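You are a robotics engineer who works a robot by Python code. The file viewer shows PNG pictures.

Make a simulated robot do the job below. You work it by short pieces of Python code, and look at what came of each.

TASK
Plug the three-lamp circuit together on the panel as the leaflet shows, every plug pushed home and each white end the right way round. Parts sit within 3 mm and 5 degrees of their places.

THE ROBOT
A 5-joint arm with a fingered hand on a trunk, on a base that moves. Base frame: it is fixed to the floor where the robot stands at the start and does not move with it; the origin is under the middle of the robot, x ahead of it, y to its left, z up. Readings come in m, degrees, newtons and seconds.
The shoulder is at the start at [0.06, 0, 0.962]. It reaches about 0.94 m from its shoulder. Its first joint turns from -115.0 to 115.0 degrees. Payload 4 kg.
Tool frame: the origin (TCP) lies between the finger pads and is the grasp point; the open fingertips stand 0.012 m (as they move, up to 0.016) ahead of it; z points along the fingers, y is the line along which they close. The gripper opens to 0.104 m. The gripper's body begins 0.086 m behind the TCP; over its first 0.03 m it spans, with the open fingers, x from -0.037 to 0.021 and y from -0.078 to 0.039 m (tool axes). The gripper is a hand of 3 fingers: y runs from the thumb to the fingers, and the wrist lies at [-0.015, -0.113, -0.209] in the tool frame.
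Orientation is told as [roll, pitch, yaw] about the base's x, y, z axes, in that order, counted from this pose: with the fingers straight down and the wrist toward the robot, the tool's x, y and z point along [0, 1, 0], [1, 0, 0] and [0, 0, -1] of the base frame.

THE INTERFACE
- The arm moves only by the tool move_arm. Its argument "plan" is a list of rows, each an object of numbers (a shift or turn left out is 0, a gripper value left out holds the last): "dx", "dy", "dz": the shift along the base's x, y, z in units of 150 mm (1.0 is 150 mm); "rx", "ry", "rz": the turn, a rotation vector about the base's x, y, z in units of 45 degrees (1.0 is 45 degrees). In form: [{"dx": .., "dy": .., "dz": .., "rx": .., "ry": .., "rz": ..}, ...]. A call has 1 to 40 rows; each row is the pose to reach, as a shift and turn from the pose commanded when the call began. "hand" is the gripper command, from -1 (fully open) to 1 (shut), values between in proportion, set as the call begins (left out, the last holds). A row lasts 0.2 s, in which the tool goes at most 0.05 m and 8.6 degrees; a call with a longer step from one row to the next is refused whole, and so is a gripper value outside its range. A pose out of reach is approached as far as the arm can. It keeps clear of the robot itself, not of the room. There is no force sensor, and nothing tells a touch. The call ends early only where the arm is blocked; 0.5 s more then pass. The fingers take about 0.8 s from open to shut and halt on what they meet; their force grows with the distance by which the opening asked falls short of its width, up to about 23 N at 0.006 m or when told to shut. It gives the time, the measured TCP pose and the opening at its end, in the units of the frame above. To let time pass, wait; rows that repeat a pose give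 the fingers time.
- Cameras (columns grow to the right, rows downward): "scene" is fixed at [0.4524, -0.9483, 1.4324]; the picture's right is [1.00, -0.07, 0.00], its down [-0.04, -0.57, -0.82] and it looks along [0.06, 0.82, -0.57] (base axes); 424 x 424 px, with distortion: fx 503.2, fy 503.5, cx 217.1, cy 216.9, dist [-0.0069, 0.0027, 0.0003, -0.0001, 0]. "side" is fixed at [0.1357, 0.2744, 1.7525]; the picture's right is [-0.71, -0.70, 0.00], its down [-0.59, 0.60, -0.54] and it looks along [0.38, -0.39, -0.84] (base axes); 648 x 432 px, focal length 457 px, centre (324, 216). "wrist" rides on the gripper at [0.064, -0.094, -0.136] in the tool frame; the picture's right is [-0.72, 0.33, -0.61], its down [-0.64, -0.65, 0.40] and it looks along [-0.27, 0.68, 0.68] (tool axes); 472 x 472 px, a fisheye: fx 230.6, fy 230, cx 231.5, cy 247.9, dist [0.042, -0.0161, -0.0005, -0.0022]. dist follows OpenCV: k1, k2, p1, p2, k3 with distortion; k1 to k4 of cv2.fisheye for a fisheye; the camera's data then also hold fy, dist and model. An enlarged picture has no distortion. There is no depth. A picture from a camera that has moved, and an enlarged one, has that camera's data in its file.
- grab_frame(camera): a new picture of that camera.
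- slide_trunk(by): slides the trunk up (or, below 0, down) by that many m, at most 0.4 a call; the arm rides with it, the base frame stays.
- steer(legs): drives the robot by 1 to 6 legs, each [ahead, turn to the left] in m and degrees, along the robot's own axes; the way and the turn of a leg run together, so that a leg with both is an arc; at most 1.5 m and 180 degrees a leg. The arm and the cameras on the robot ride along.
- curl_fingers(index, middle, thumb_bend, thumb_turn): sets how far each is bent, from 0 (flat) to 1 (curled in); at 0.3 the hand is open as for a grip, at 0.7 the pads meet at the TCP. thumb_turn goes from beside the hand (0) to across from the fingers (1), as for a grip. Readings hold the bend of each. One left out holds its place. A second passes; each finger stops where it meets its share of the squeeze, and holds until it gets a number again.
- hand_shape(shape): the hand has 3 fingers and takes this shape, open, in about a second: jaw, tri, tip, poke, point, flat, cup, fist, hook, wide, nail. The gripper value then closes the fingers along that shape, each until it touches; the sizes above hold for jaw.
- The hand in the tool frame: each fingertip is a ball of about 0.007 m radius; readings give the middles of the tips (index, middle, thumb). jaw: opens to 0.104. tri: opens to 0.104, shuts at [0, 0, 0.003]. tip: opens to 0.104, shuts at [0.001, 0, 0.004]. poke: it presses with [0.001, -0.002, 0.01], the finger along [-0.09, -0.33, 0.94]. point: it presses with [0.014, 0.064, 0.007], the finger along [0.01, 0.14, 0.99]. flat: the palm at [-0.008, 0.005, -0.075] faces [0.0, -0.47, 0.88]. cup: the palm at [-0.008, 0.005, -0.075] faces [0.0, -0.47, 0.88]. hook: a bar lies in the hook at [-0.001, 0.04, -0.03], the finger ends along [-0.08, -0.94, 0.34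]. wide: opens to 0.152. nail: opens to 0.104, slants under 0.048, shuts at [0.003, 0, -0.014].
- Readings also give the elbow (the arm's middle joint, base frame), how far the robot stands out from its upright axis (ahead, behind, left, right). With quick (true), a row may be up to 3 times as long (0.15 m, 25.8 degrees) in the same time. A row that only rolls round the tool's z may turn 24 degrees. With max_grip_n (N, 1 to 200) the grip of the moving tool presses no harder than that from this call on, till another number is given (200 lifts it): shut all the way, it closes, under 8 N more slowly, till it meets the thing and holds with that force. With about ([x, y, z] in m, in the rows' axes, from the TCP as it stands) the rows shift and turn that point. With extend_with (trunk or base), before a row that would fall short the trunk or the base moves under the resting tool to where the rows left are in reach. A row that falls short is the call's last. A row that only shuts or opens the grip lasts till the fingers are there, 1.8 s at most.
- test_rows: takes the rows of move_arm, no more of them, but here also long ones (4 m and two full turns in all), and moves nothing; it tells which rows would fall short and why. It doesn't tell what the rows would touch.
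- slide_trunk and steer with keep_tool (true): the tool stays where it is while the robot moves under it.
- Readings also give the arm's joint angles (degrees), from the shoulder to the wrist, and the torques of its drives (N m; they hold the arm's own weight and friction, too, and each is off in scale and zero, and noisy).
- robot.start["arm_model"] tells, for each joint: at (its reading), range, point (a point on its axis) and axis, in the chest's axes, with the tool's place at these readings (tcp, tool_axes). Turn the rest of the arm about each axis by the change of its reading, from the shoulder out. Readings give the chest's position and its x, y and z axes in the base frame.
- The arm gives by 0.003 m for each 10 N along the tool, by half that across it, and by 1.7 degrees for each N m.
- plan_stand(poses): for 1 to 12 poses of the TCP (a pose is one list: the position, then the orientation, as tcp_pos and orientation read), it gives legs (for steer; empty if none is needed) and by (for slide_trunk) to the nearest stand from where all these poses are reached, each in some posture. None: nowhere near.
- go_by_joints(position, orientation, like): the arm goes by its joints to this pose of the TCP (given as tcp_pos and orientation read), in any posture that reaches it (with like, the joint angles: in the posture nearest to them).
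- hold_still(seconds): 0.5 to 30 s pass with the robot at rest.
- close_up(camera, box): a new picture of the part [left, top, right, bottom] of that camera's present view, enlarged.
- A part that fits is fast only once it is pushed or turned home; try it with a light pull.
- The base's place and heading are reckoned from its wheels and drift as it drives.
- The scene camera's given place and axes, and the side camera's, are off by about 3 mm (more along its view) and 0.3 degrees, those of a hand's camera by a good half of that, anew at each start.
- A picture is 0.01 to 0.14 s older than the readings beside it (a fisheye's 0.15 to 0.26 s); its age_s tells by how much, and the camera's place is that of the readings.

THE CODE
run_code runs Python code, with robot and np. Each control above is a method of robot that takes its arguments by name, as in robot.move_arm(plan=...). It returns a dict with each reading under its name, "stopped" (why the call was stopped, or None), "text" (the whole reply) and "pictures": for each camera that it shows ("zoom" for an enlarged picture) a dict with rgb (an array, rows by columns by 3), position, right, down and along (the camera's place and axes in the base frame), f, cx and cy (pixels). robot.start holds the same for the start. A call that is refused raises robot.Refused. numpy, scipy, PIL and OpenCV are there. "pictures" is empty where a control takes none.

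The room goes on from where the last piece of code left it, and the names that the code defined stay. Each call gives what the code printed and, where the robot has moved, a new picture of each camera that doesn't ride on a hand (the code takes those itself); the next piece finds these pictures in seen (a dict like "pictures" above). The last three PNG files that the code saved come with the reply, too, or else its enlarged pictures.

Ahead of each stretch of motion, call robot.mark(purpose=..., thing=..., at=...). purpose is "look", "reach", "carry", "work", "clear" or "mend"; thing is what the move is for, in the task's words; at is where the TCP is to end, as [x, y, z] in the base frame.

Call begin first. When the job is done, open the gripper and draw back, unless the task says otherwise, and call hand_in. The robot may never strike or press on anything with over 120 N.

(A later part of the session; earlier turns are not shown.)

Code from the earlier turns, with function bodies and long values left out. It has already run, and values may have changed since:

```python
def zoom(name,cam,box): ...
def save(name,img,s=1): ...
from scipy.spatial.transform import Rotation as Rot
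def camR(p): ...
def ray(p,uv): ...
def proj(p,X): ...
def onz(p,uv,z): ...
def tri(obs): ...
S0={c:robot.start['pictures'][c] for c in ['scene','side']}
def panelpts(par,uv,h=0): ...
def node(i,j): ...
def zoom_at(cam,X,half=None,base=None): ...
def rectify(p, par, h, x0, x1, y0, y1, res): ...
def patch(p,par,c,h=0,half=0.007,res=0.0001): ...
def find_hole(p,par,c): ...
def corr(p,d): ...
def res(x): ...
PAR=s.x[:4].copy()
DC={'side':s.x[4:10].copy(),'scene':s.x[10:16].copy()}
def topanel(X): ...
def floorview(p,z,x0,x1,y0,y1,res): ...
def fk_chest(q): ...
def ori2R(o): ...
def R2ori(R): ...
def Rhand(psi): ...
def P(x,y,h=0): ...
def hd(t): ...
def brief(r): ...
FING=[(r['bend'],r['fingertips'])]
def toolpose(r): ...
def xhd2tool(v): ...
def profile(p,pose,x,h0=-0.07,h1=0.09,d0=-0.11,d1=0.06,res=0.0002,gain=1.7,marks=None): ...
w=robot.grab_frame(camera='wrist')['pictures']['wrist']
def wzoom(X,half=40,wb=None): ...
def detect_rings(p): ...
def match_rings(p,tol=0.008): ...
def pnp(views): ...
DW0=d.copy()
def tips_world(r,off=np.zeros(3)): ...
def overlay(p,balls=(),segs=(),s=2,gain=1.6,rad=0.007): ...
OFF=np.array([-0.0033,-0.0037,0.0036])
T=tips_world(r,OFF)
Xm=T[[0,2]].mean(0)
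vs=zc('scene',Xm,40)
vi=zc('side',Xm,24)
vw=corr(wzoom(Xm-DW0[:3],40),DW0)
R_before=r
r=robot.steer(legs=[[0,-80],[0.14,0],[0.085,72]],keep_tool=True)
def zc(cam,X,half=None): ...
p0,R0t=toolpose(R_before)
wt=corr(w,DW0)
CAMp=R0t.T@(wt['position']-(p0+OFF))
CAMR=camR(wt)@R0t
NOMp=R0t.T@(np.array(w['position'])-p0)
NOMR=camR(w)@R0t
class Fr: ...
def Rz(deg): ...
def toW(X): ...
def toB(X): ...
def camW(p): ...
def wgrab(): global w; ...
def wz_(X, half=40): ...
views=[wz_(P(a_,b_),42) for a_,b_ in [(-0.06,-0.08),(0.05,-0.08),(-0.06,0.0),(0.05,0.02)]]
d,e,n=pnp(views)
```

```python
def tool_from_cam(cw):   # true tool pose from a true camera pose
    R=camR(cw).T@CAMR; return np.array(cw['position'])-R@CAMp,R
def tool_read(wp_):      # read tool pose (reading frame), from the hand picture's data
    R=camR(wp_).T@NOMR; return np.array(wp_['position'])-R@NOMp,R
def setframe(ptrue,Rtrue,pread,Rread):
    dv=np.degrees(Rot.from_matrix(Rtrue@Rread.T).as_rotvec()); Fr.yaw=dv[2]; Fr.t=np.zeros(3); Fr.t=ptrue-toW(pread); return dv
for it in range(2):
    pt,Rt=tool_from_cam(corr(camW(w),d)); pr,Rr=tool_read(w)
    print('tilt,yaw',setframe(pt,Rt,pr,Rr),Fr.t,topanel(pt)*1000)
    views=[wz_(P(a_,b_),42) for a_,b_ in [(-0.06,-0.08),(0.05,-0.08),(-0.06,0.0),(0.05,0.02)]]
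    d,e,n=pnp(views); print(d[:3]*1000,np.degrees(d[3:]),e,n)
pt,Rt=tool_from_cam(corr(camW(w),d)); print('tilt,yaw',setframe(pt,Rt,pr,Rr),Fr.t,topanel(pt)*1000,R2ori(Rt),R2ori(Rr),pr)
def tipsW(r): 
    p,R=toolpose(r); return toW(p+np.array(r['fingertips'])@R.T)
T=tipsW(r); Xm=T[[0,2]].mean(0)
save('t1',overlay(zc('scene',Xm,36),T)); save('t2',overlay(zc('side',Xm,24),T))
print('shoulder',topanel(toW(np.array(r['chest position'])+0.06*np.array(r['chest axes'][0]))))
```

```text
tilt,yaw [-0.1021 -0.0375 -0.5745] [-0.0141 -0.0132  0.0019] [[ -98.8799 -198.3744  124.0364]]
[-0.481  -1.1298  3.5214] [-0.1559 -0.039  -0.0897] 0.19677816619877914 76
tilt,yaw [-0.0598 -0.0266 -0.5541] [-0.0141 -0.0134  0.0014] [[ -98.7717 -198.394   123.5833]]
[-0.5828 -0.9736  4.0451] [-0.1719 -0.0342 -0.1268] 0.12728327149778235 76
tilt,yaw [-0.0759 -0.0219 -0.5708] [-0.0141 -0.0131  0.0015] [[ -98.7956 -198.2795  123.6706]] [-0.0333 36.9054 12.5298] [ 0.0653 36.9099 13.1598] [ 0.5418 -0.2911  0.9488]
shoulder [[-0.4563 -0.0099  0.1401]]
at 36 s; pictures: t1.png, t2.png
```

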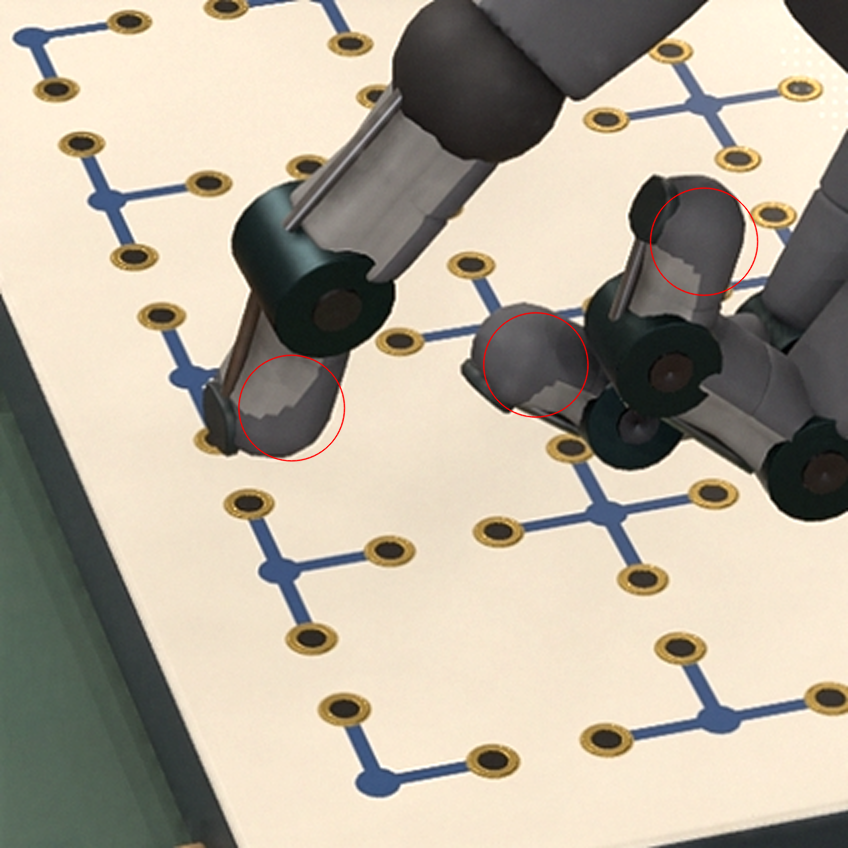

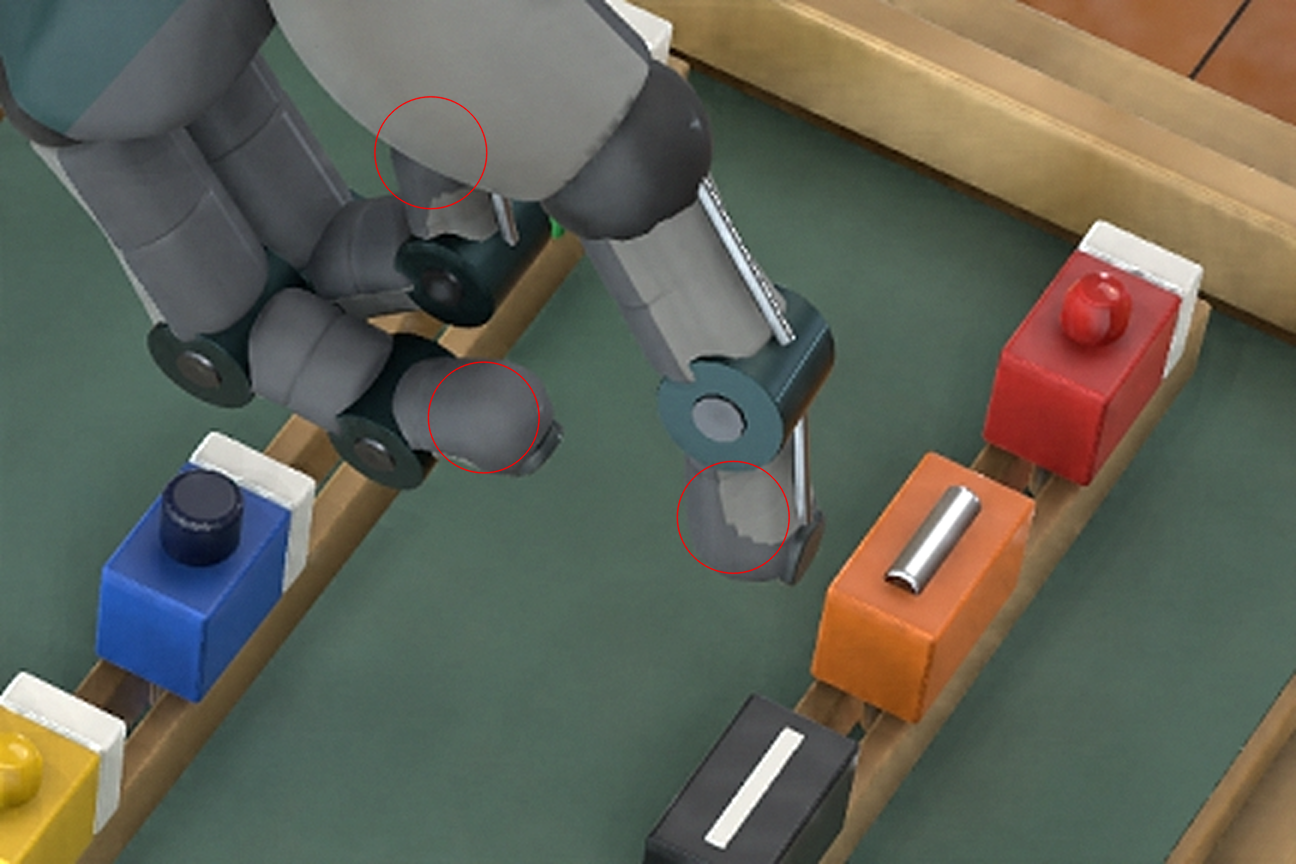

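```python
class St: pass
St.p,St.R=pr.copy(),Rr.copy()        # commanded pose, reading frame
G=xhd2tool([0.005,-0.0077,-0.0025])[0]  # middle of a held plug's underside, tool frame
def pose_of(wp,g=None):  # wp: x,y,z (mm, panel frame), psi -> TCP pose in the reading frame
    g=G if g is None else g
    R=Rhand(wp[3]); p=P(wp[0]/1000,wp[1]/1000,wp[2]/1000)-R@g
    return toB(p),Rz(-Fr.yaw)@R
def wp_of(p,R,world=False):
    if not world: p=toW(p); R=Rz(Fr.yaw)@R
    hvec=R@xhd2tool([0,1,0])[0]
    return np.r_[topanel(p+R@G)[0]*1000,np.degrees(np.arctan2(hvec[1],hvec[0]))-PAR[3]]
St.wp=wp_of(St.p,St.R); print(St.wp)
def plan_path(wps,vend=25,vstart=60,vmax=215,wmax=39,acc=420):
    # wps: list of (x,y,z,psi[,round radius[,speed limit on the way there]])
    K=vmax/wmax
    pts=[np.array(St.wp,float)]+[np.array(a[:4],float) for a in wps]
    rad=[0]+[a[4] if len(a)>4 else 0 for a in wps]; lim=[vmax]+[a[5] if len(a)>5 else vmax for a in wps]
    ln=lambda d:max(np.linalg.norm(d[:3])+abs(d[3])*0.15,abs(d[3])*K,1e-6)
    dense=[pts[0]]; vl=[vstart]
    for i in range(1,len(pts)):
        a=dense[-1]; b=pts[i]; last=i==len(pts)-1
        if last or rad[i]==0: e=b
        else:
            c=pts[i+1]; r1=min(rad[i],ln(b-a)); r2=min(rad[i],ln(c-b)*(0.95 if i+1==len(pts)-1 or rad[i+1]==0 else 0.5))
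            e=b+(a-b)*r1/ln(b-a); f=b+(c-b)*r2/ln(c-b)
        n=int(np.ceil(ln(e-a)/0.5))
        for k in range(1,n+1): dense.append(a+(e-a)*k/n); vl.append(lim[i])
        if not last:
            if rad[i]==0: vl[-1]=min(vl[-1],15)
            else:
                n=max(4,int((r1+r2)/0.5)); vc=max(30,np.sqrt(acc*1.5*min(r1,r2)))
                for k in range(1,n+1):
                    t=k/n; dense.append((1-t)**2*e+2*t*(1-t)*b+t*t*f); vl.append(min(vc,lim[i] if t<0.5 else lim[i+1]))
    dense=np.array(dense); v=np.array(vl,float); v[-1]=min(v[-1],vend)
    ds=np.array([ln(d) for d in np.diff(dense,axis=0)])
    for i in range(1,len(v)): v[i]=min(v[i],np.sqrt(v[i-1]**2+2*acc*ds[i-1]))
    for i in range(len(v)-2,-1,-1): v[i]=min(v[i],np.sqrt(v[i+1]**2+2*acc*ds[i]))
    t=np.r_[0,np.cumsum(2*ds/(v[1:]+v[:-1]))]; n=max(1,int(np.ceil(t[-1]/0.2)))
    ts=np.arange(1,n+1)/n*t[-1]
    return np.array([np.interp(ts,t,dense[:,k]) for k in range(4)]).T
def rows_of(path):
    rows=[]
    for wp in path:
        p,R=pose_of(wp); d=(p-St.p)/0.15; rv=np.degrees(Rot.from_matrix(R@St.R.T).as_rotvec())/45
        rows.append(dict(zip(['dx','dy','dz','rx','ry','rz'],[float(round(v,6)) for v in np.r_[d,rv]])))
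    return rows
LOG=[]
def go(wps,purpose=None,thing=None,**kw):
    global r
    path=plan_path(wps,**kw); rows=rows_of(path); p,R=pose_of(path[-1])
    if purpose: robot.mark(purpose=purpose,thing=thing,at=[float(round(v,4)) for v in p])
    r=robot.move_arm(plan=rows)
    if r['stopped']: print('STOPPED',r['text'])
    St.p,St.R,St.wp=p,R,path[-1].copy()
    got=wp_of(*toolpose(r)); got[3]=(got[3]-St.wp[3]+180)%360-180+St.wp[3]
    print('t',r['clock'],len(rows),'rows; aim',St.wp.round(1),'read-aim',(got-St.wp).round(2),'tau',r['joint torques'],'chestz',r['chest position'][2])
    LOG.append((St.wp.copy(),r)); return r
def thumb(b,**kw):
    global r
    r=robot.curl_fingers(thumb_bend=b,**kw); t=hd(r['fingertips'])*1000
    print('t',r['clock'],'thumb',b,'index',t[0].round(1),'thumb',t[2].round(1),'w',r['grip_width'],'read-aim',(wp_of(*toolpose(r))-St.wp).round(2)); return r
ZR=-12.2
wps=[(72,-205,60,0,25),(72,-205,ZR+26,0)]
path=plan_path(wps); print(path.round(1))
print(robot.test_rows(plan=rows_of(path))['text'])
```

```text
[-106.5838 -193.4142  126.1631    0.9798]
[[ -88.1 -194.6  119.3    0.9]
 [ -54.7 -196.8  107.     0.7]
 [ -15.4 -199.3   92.4    0.5]
 [  23.5 -201.9   78.     0.3]
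 [  52.  -203.7   67.2    0.1]
 [  69.1 -204.8   50.5    0. ]
 [  72.  -205.    26.7    0. ]
 [  72.  -205.    13.8    0. ]]
every row is in reach
fingertips at the last pose, as now bent (base frame): [[0.727, -0.259, 0.852], [0.747, -0.269, 0.879], [0.693, -0.268, 0.853]]
at 36 s; pictures: scene, side
```

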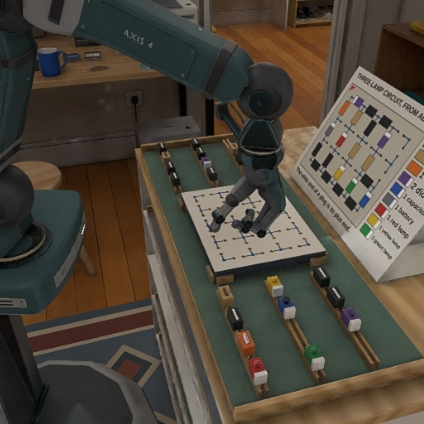

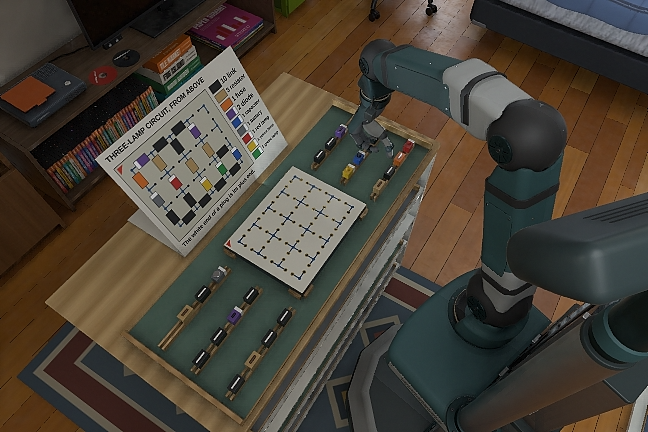

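```python
Sc,Si=corr(S0['scene'],DC['scene']),corr(S0['side'],DC['side'])
L=[topanel(tri([(Sc,a_),(Si,b_)])[0])[0]*1000 for a_,b_ in [((378,281),(287,144)),((360,66),(94,160)),((290,176),(185,256))]]
print(np.round(L))
if min(L[0][0],L[2][0])>170:
    robot.mark(purpose='reach',thing='link plug',at=[float(round(v,4)) for v in pose_of((70,-205,ZR,0))[0]])
    thumb(0.47)
    go(wps)
```

```text
[[ 184. -215.  -32.]
 [ 335.  206.  225.]
 [ 185.  201.  -38.]]
t 37.6 thumb 0.47 index [  5.3   8.8 -15.5] thumb [  4.5 -33.4 -20.4] w 0.0264 read-aim [ 0.7  -2.29  1.36  0.3 ]
t 39.7 8 rows; aim [  72.  -205.    13.8    0. ] read-aim [ 0.13 -0.81  1.34  0.16] tau [1.68, -22.94, 1.63, -6.55, -0.19, -0.28, -0.1] chestz 0.9652
at 40 s; pictures: scene, side
```

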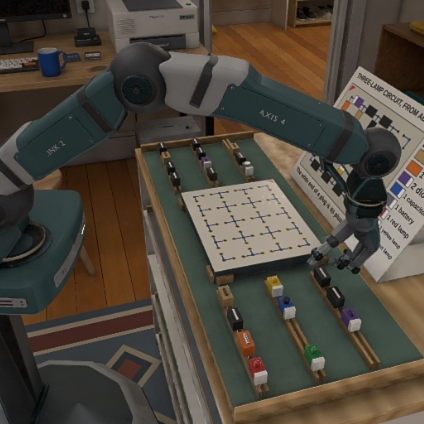

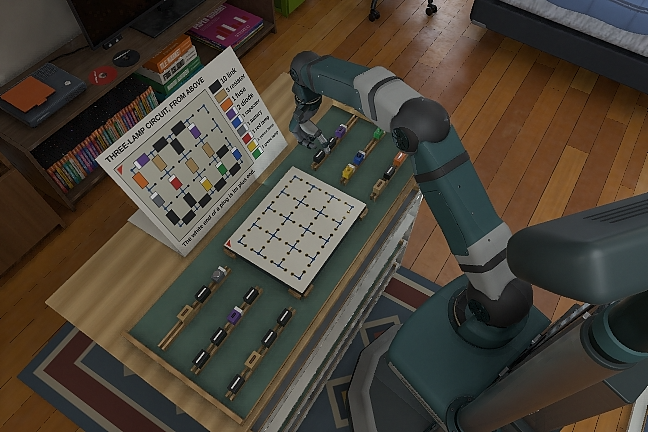

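```python
CAL=[]
def true_cam(pts=None,half=42,verbose=True):
    wgrab(); cw=camW(w); c0=topanel(cw['position'])[0]
    if pts is None:
        cx=np.clip(c0[0],-0.04,0.04); cy=np.clip(c0[1],-0.07,0.07)
        pts=[(cx+a_,cy+b_) for a_ in(-0.04,0.04) for b_ in(-0.04,0.04)]
    views=[wz_(P(a_,b_),half) for a_,b_ in pts]
    d,e,n=pnp(views); ct=corr(cw,d); pt,Rt=tool_from_cam(ct); pr,Rr=tool_read(w)
    wt_=wp_of(pt,Rt,True); wr_=wp_of(pr,Rr)
    for a_ in(wt_,wr_): a_[3]=(a_[3]-St.wp[3]+180)%360-180+St.wp[3]
    tilt=np.degrees(Rot.from_matrix(Rt@Rhand(wt_[3]).T).as_rotvec())
    if verbose: print('n',n,'e',round(e,2),'true-aim',(wt_-St.wp).round(2),'camread-aim',(wr_-St.wp).round(2),'tilt',tilt[:2].round(2))
    CAL.append((St.wp.copy(),wt_,wr_,ct,pr,Rr,n)); St.d=d; St.true=(pt,Rt); St.wt=wt_
    return d
def tipsT(): return St.true[0]+np.array(r['fingertips'])@St.true[1].T
def box_segs(pos,R,pins=True):
    c=np.array([[a_,b_,z] for a_ in(-9,9) for b_ in(-16,16) for z in(0,20)])/1000
    E=[(i,j) for i in range(8) for j in range(i) if np.sum(c[i]!=c[j])==1]
    S=[(c[i],c[j]) for i,j in E]
    if pins: S+=[(np.array([0,s_*0.0095,0]),np.array([0,s_*0.0095,-PINL])) for s_ in(-1,1)]
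    return [(pos+R@a_,pos+R@b_) for a_,b_ in S]
PINL=0.014
def show3(X,balls=(),segs=(),hs=30,hi=20,hw=45,names=('t1','t2','t3')):
    global vs,vi,vw
    vs=zc('scene',X,hs); vi=zc('side',X,hi); vw=corr(wz_(X,hw),St.d)
    for n_,v in zip(names,(vs,vi,vw)): save(n_,overlay(v,balls,segs))
true_cam()
show3(P(0.07,-0.205,0.012),tipsT()[[0,2]],box_segs(P(0.07,-0.205,ZR/1000),Rz(PAR[3]),False))
```

```text
n 25 e 0.22 true-aim [-0.95  0.46  4.57 -0.17] camread-aim [-0.68  2.11  0.86  0.04] tilt [0.05 0.02]
at 40 s; pictures: t1.png, t2.png, t3.png
```

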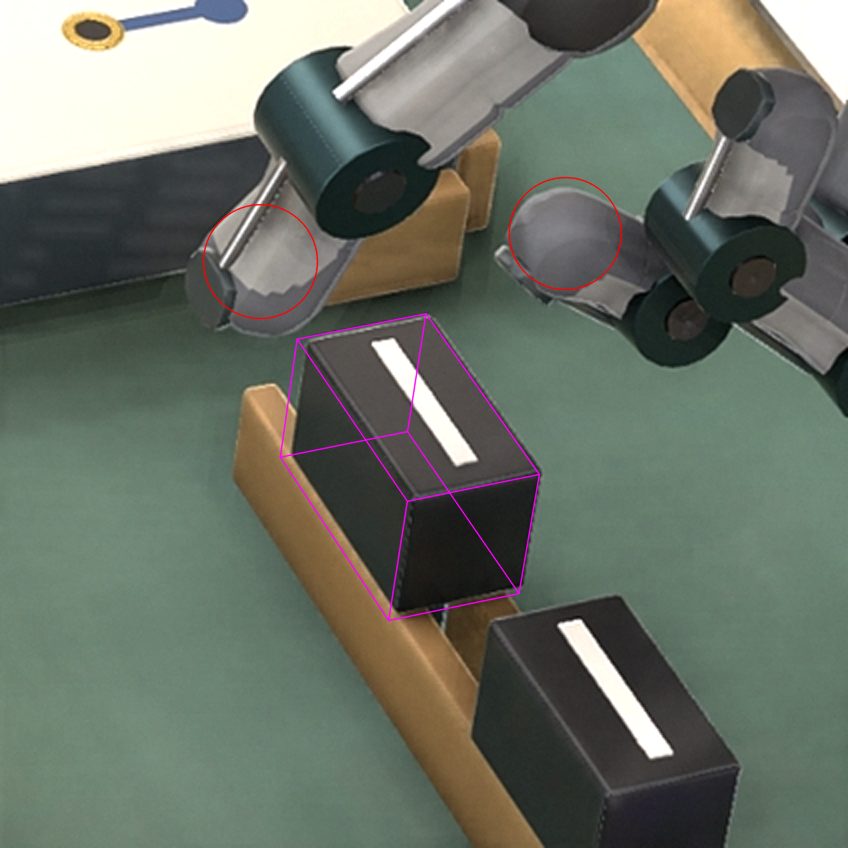

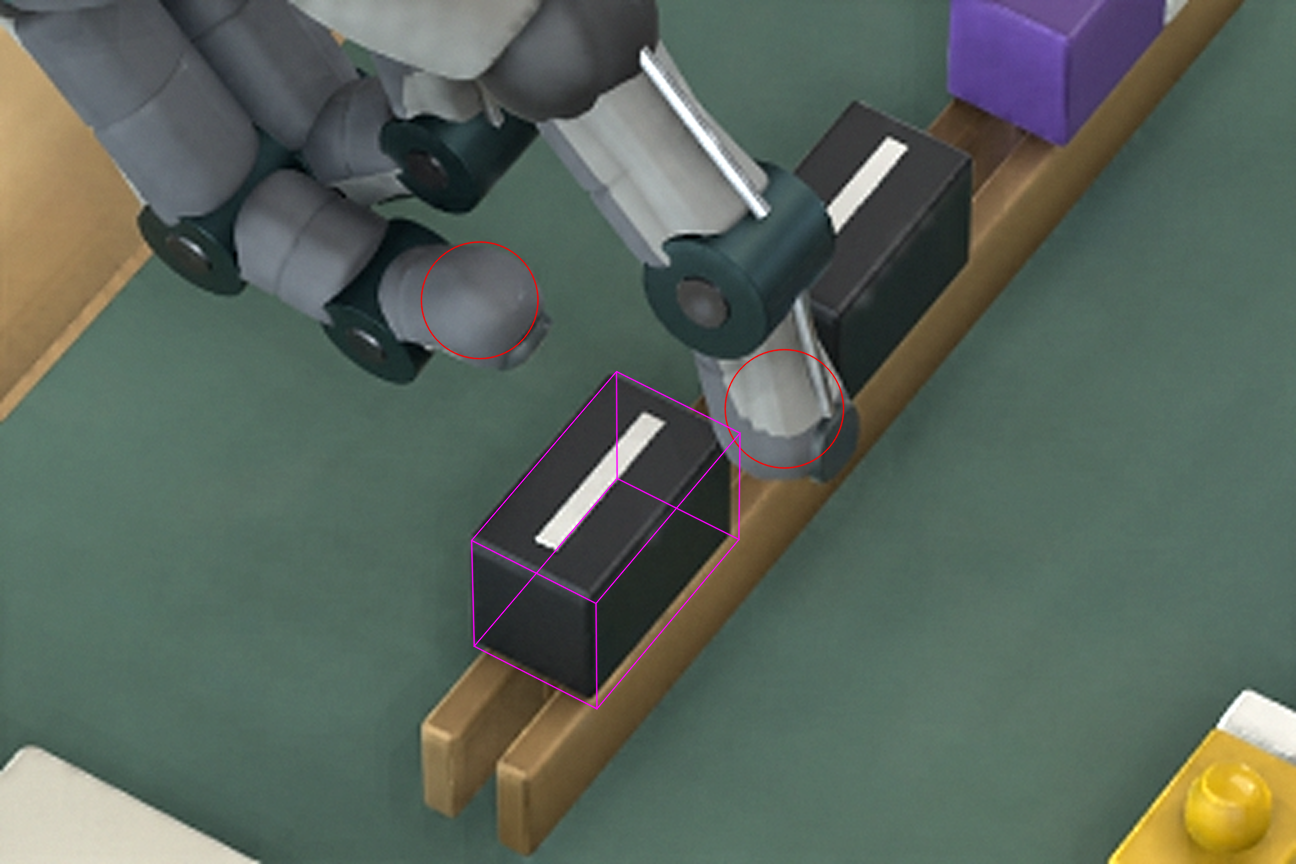

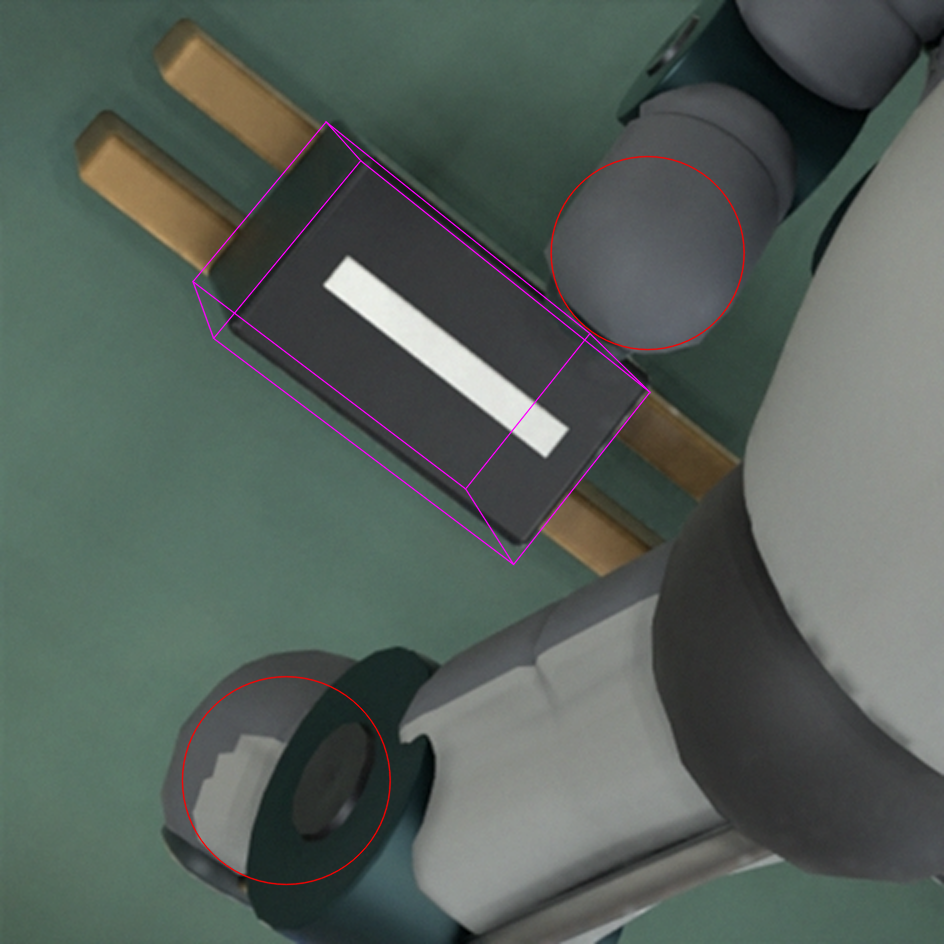

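```python
def rebias(delta):   # the hand truly is at aim+delta (panel mm, deg): shift the frame, not the hand
    Fr.t=Fr.t+Rz(PAR[3])@(np.array(delta[:3])/1000); St.wp=St.wp+np.r_[delta[:3],0]
rebias([-0.9,0.4,3.8])
robot.mark(purpose='reach',thing='link plug',at=[float(round(v,4)) for v in pose_of((70.3,-205,ZR,0))[0]])
go([(72,-205,ZR+5,0,3),(70.4,-205,ZR,0)],vmax=80,wmax=20)
true_cam()
show3(P(0.07,-0.205,0.0),tipsT()[[0,2]],box_segs(P(0.0704,-0.205,ZR/1000),Rz(PAR[3]),False))
```

```text
t 40.8 3 rows; aim [  70.4 -205.   -12.2    0. ] read-aim [-0.46  0.27  0.53  0.22] tau [1.55, -23.05, 1.71, -6.33, -0.19, -0.3, -0.12] chestz 0.9652
n 22 e 0.33 true-aim [-0.16 -0.44 -0.82 -0.18] camread-aim [0.45 0.57 2.42 0.06] tilt [ 0.08 -0.04]
at 41 s; pictures: scene, side, t1.png, t2.png, t3.png
```

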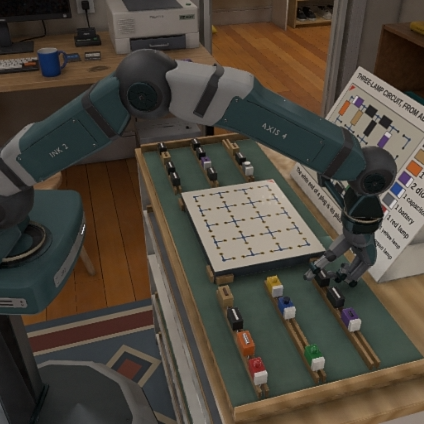

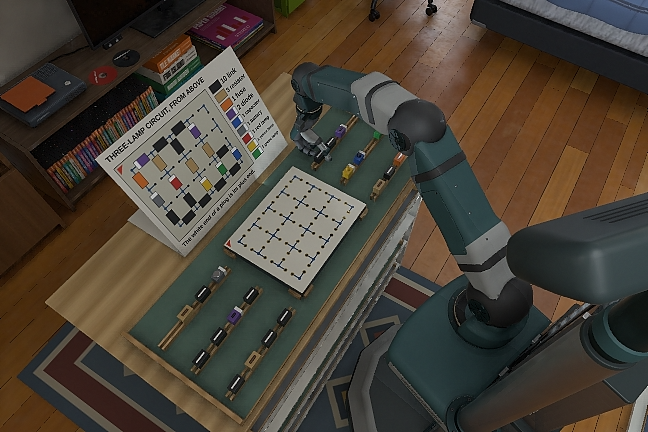

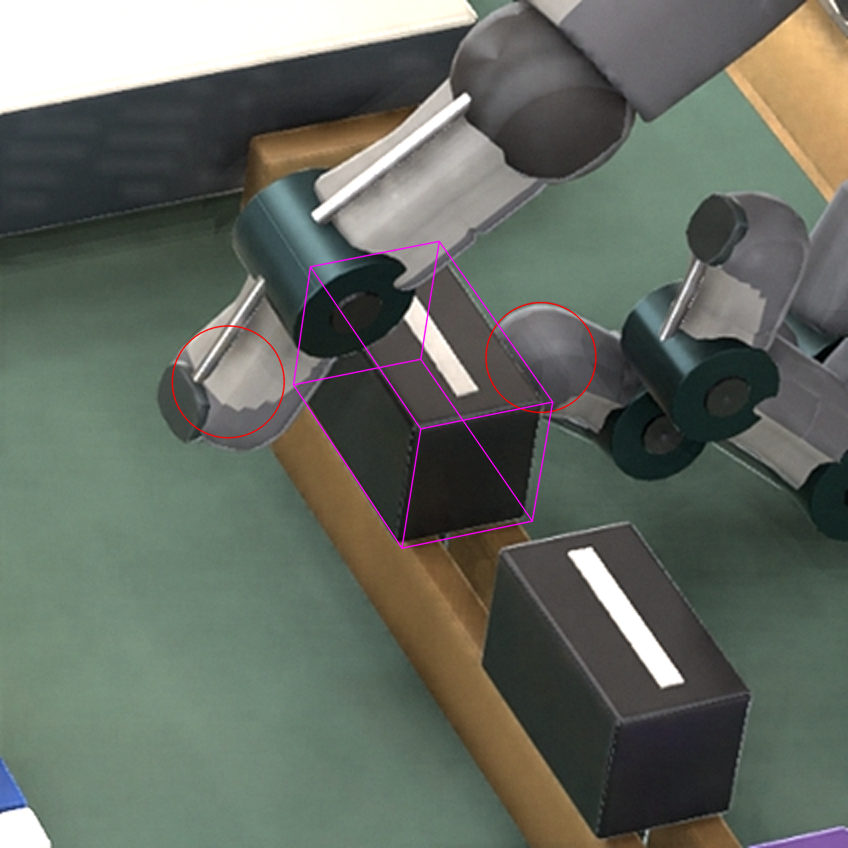

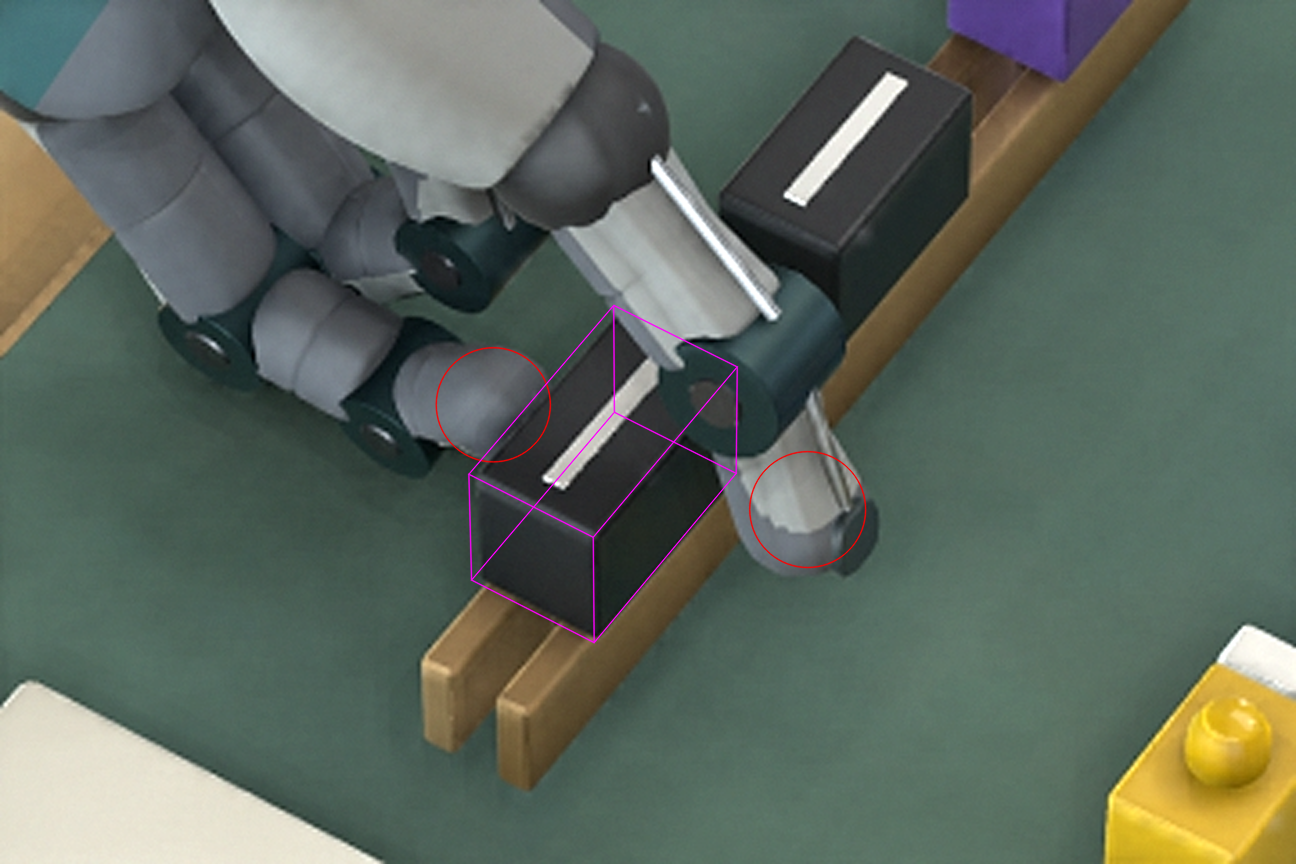

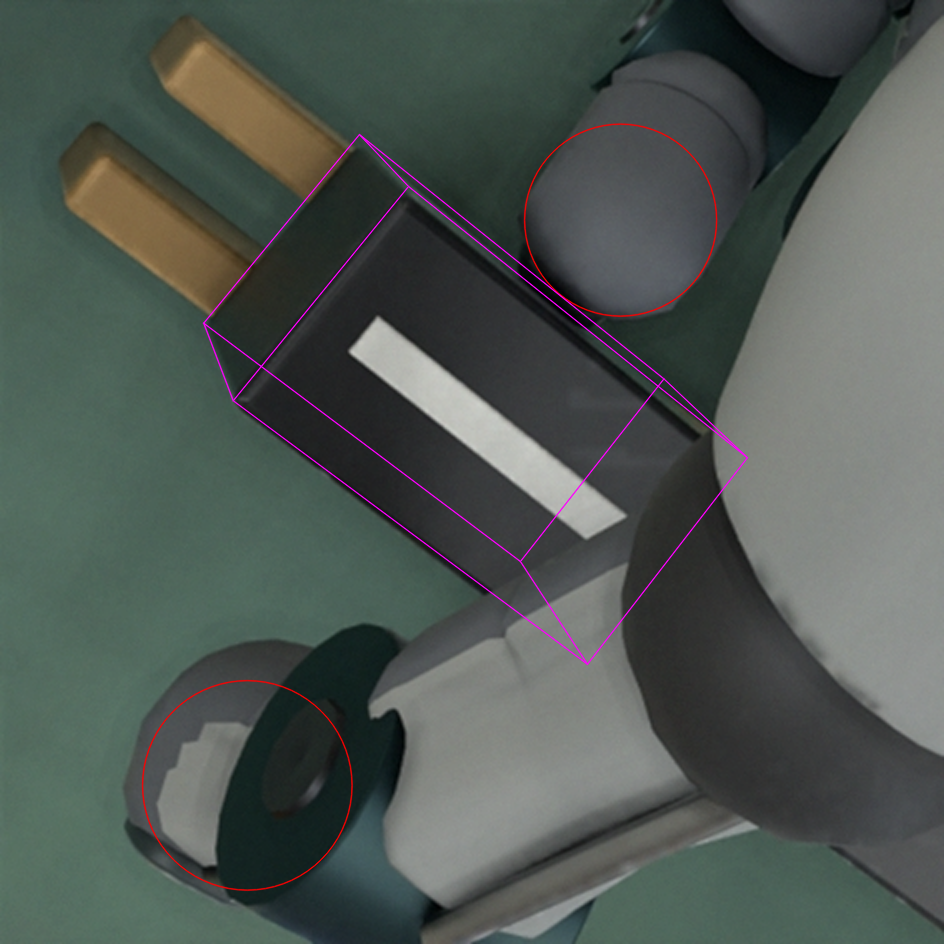

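```python
thumb(0.58)
true_cam()
show3(P(0.07,-0.205,0.0),tipsT()[[0,2]],box_segs(P(0.0704,-0.205,ZR/1000),Rz(PAR[3]),False))
```

```text
t 42.1 thumb 0.58 index [  5.3   8.8 -15.5] thumb [  2.7 -28.9 -16.1] w 0.0226 read-aim [-0.35  0.26  0.72  0.12]
n 22 e 0.31 true-aim [-0.16 -0.48 -0.45 -0.17] camread-aim [0.43 0.57 2.62 0.06] tilt [ 0.04 -0.14]
at 42 s; pictures: scene, side, t1.png, t2.png, t3.png
```

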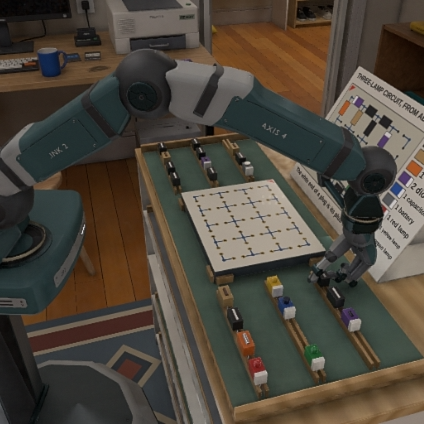

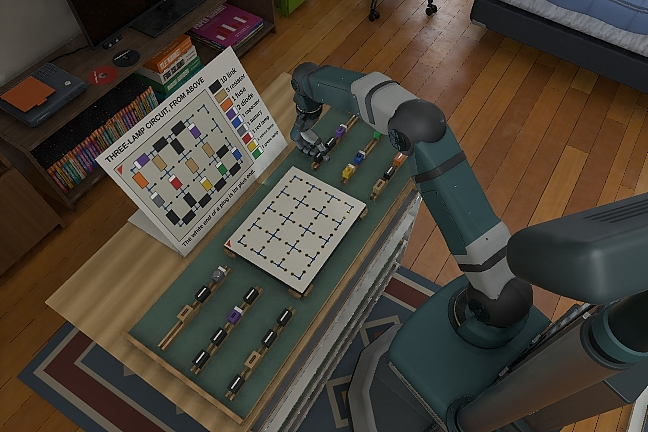

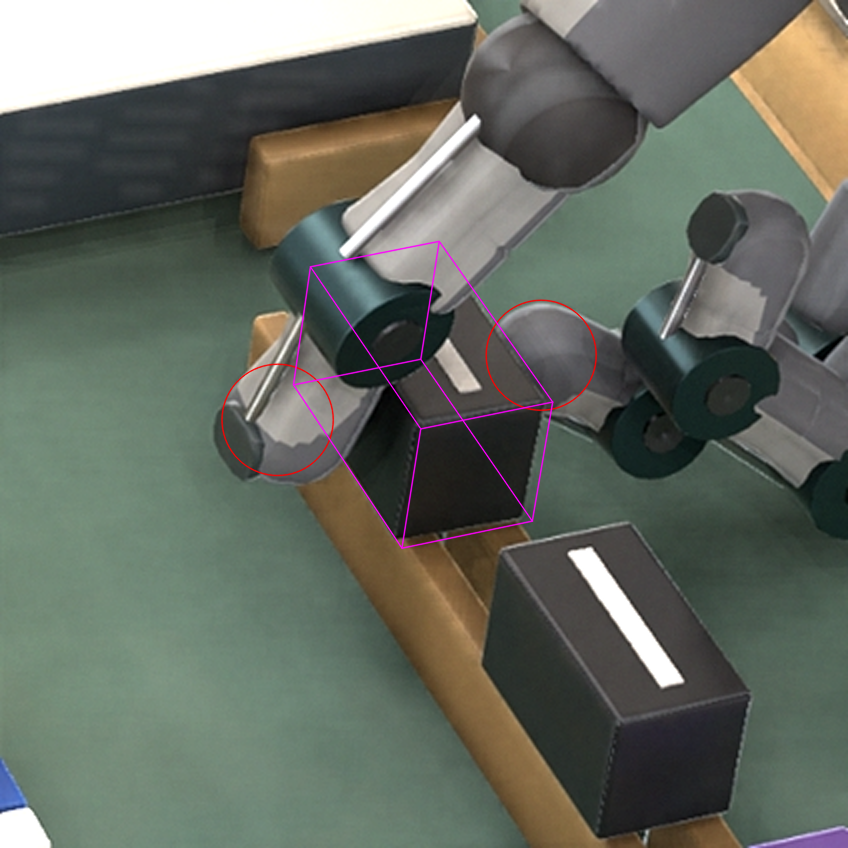

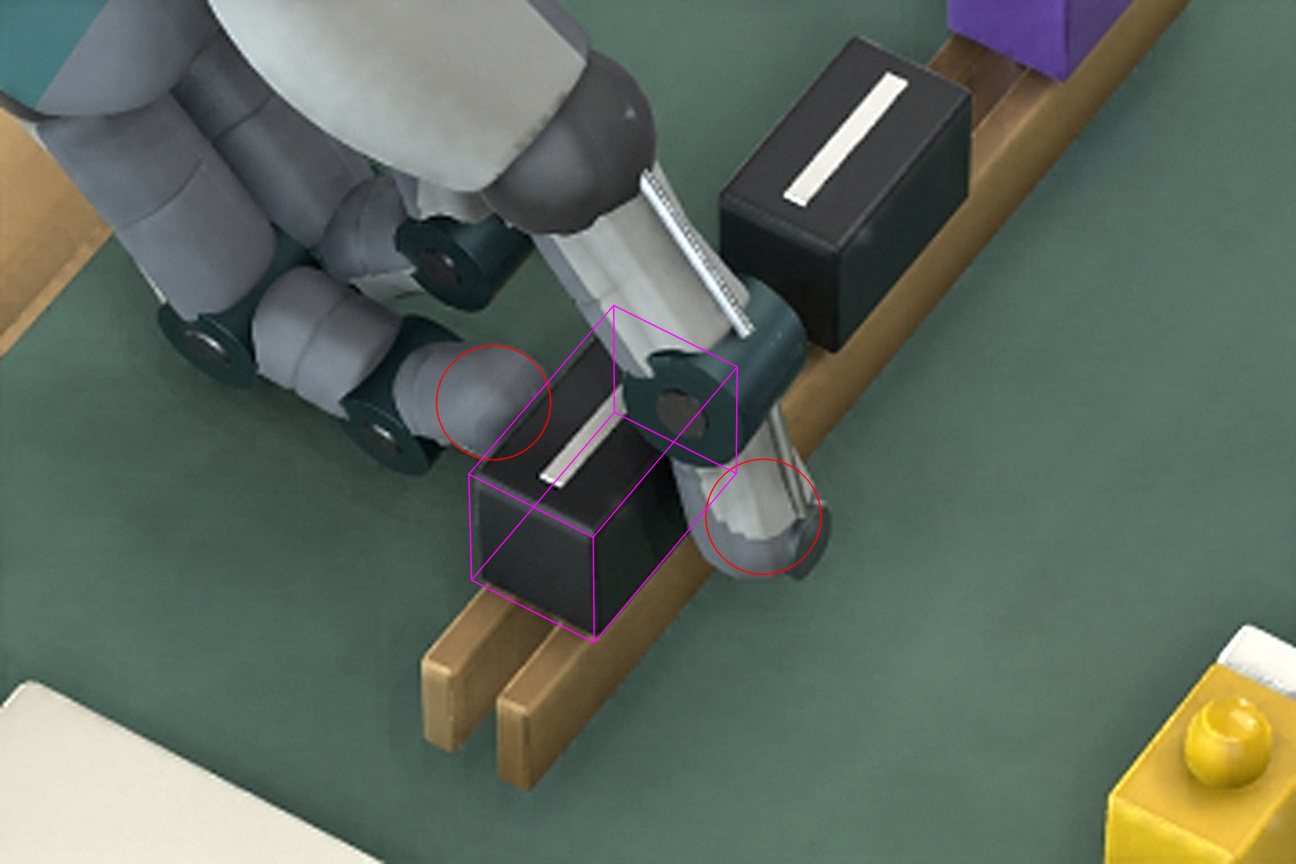

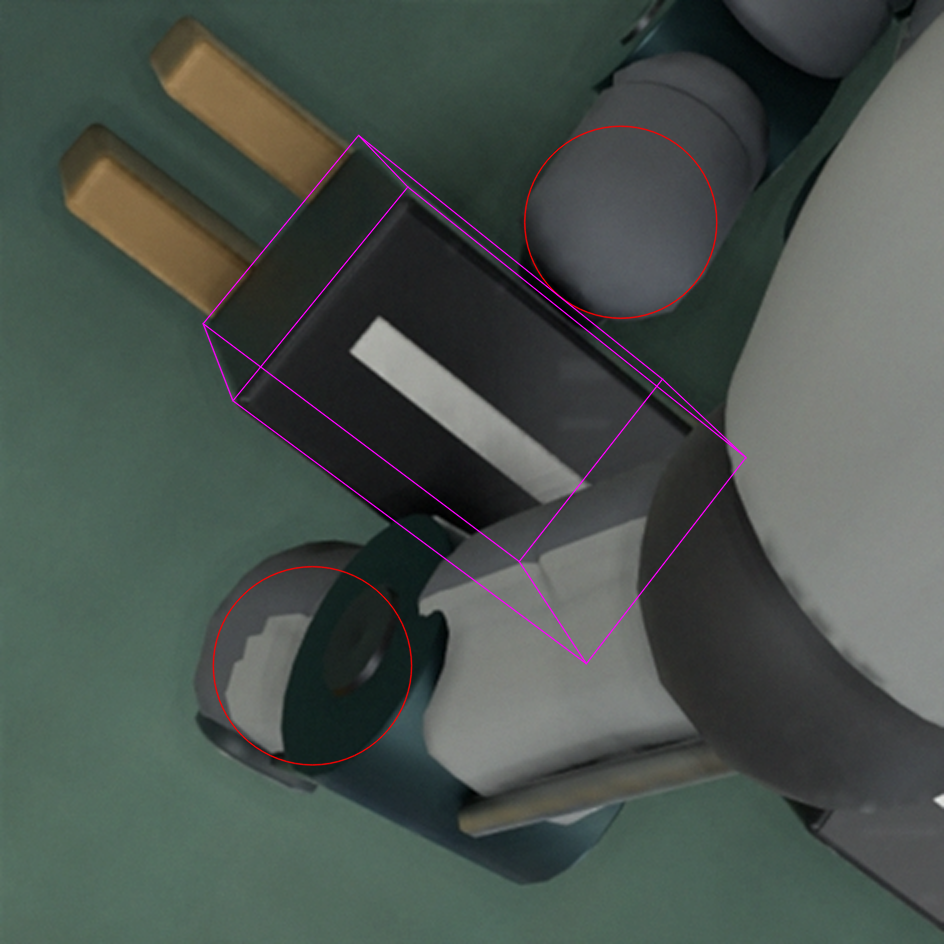

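```python
go([(70.4,-205,ZR+30,0)],purpose='carry',thing='link plug',vmax=70,wmax=20,vstart=15)
true_cam(); print((hd(r['fingertips'])*1000).round(1))
def held_nominal():
    pt,Rt=St.true; wt_=St.wt
    return pt+Rt@G,Rt@Rhand(0).T@Rz(PAR[3])
pos,Rp=held_nominal()
show3(pos+[0,0,0.006],tipsT()[[0,2]],box_segs(pos,Rp))
```

```text
t 43.4 3 rows; aim [  70.4 -205.    17.8    0. ] read-aim [ 1.13 -0.46  0.92  0.12] tau [1.56, -22.06, 1.62, -6.81, -0.19, -0.14, -0.06] chestz 0.9652
n 27 e 0.17 true-aim [ 1.04 -1.3  -0.89 -0.16] camread-aim [ 0.85 -1.23  2.42  0.06] tilt [ 0.04 -0.24]
[[  4.3   7.5 -15.3]
 [ -8.7  26.7 -41. ]
 [ -1.2 -30.2 -19. ]]
at 43 s; pictures: scene, side, t1.png, t2.png, t3.png
```

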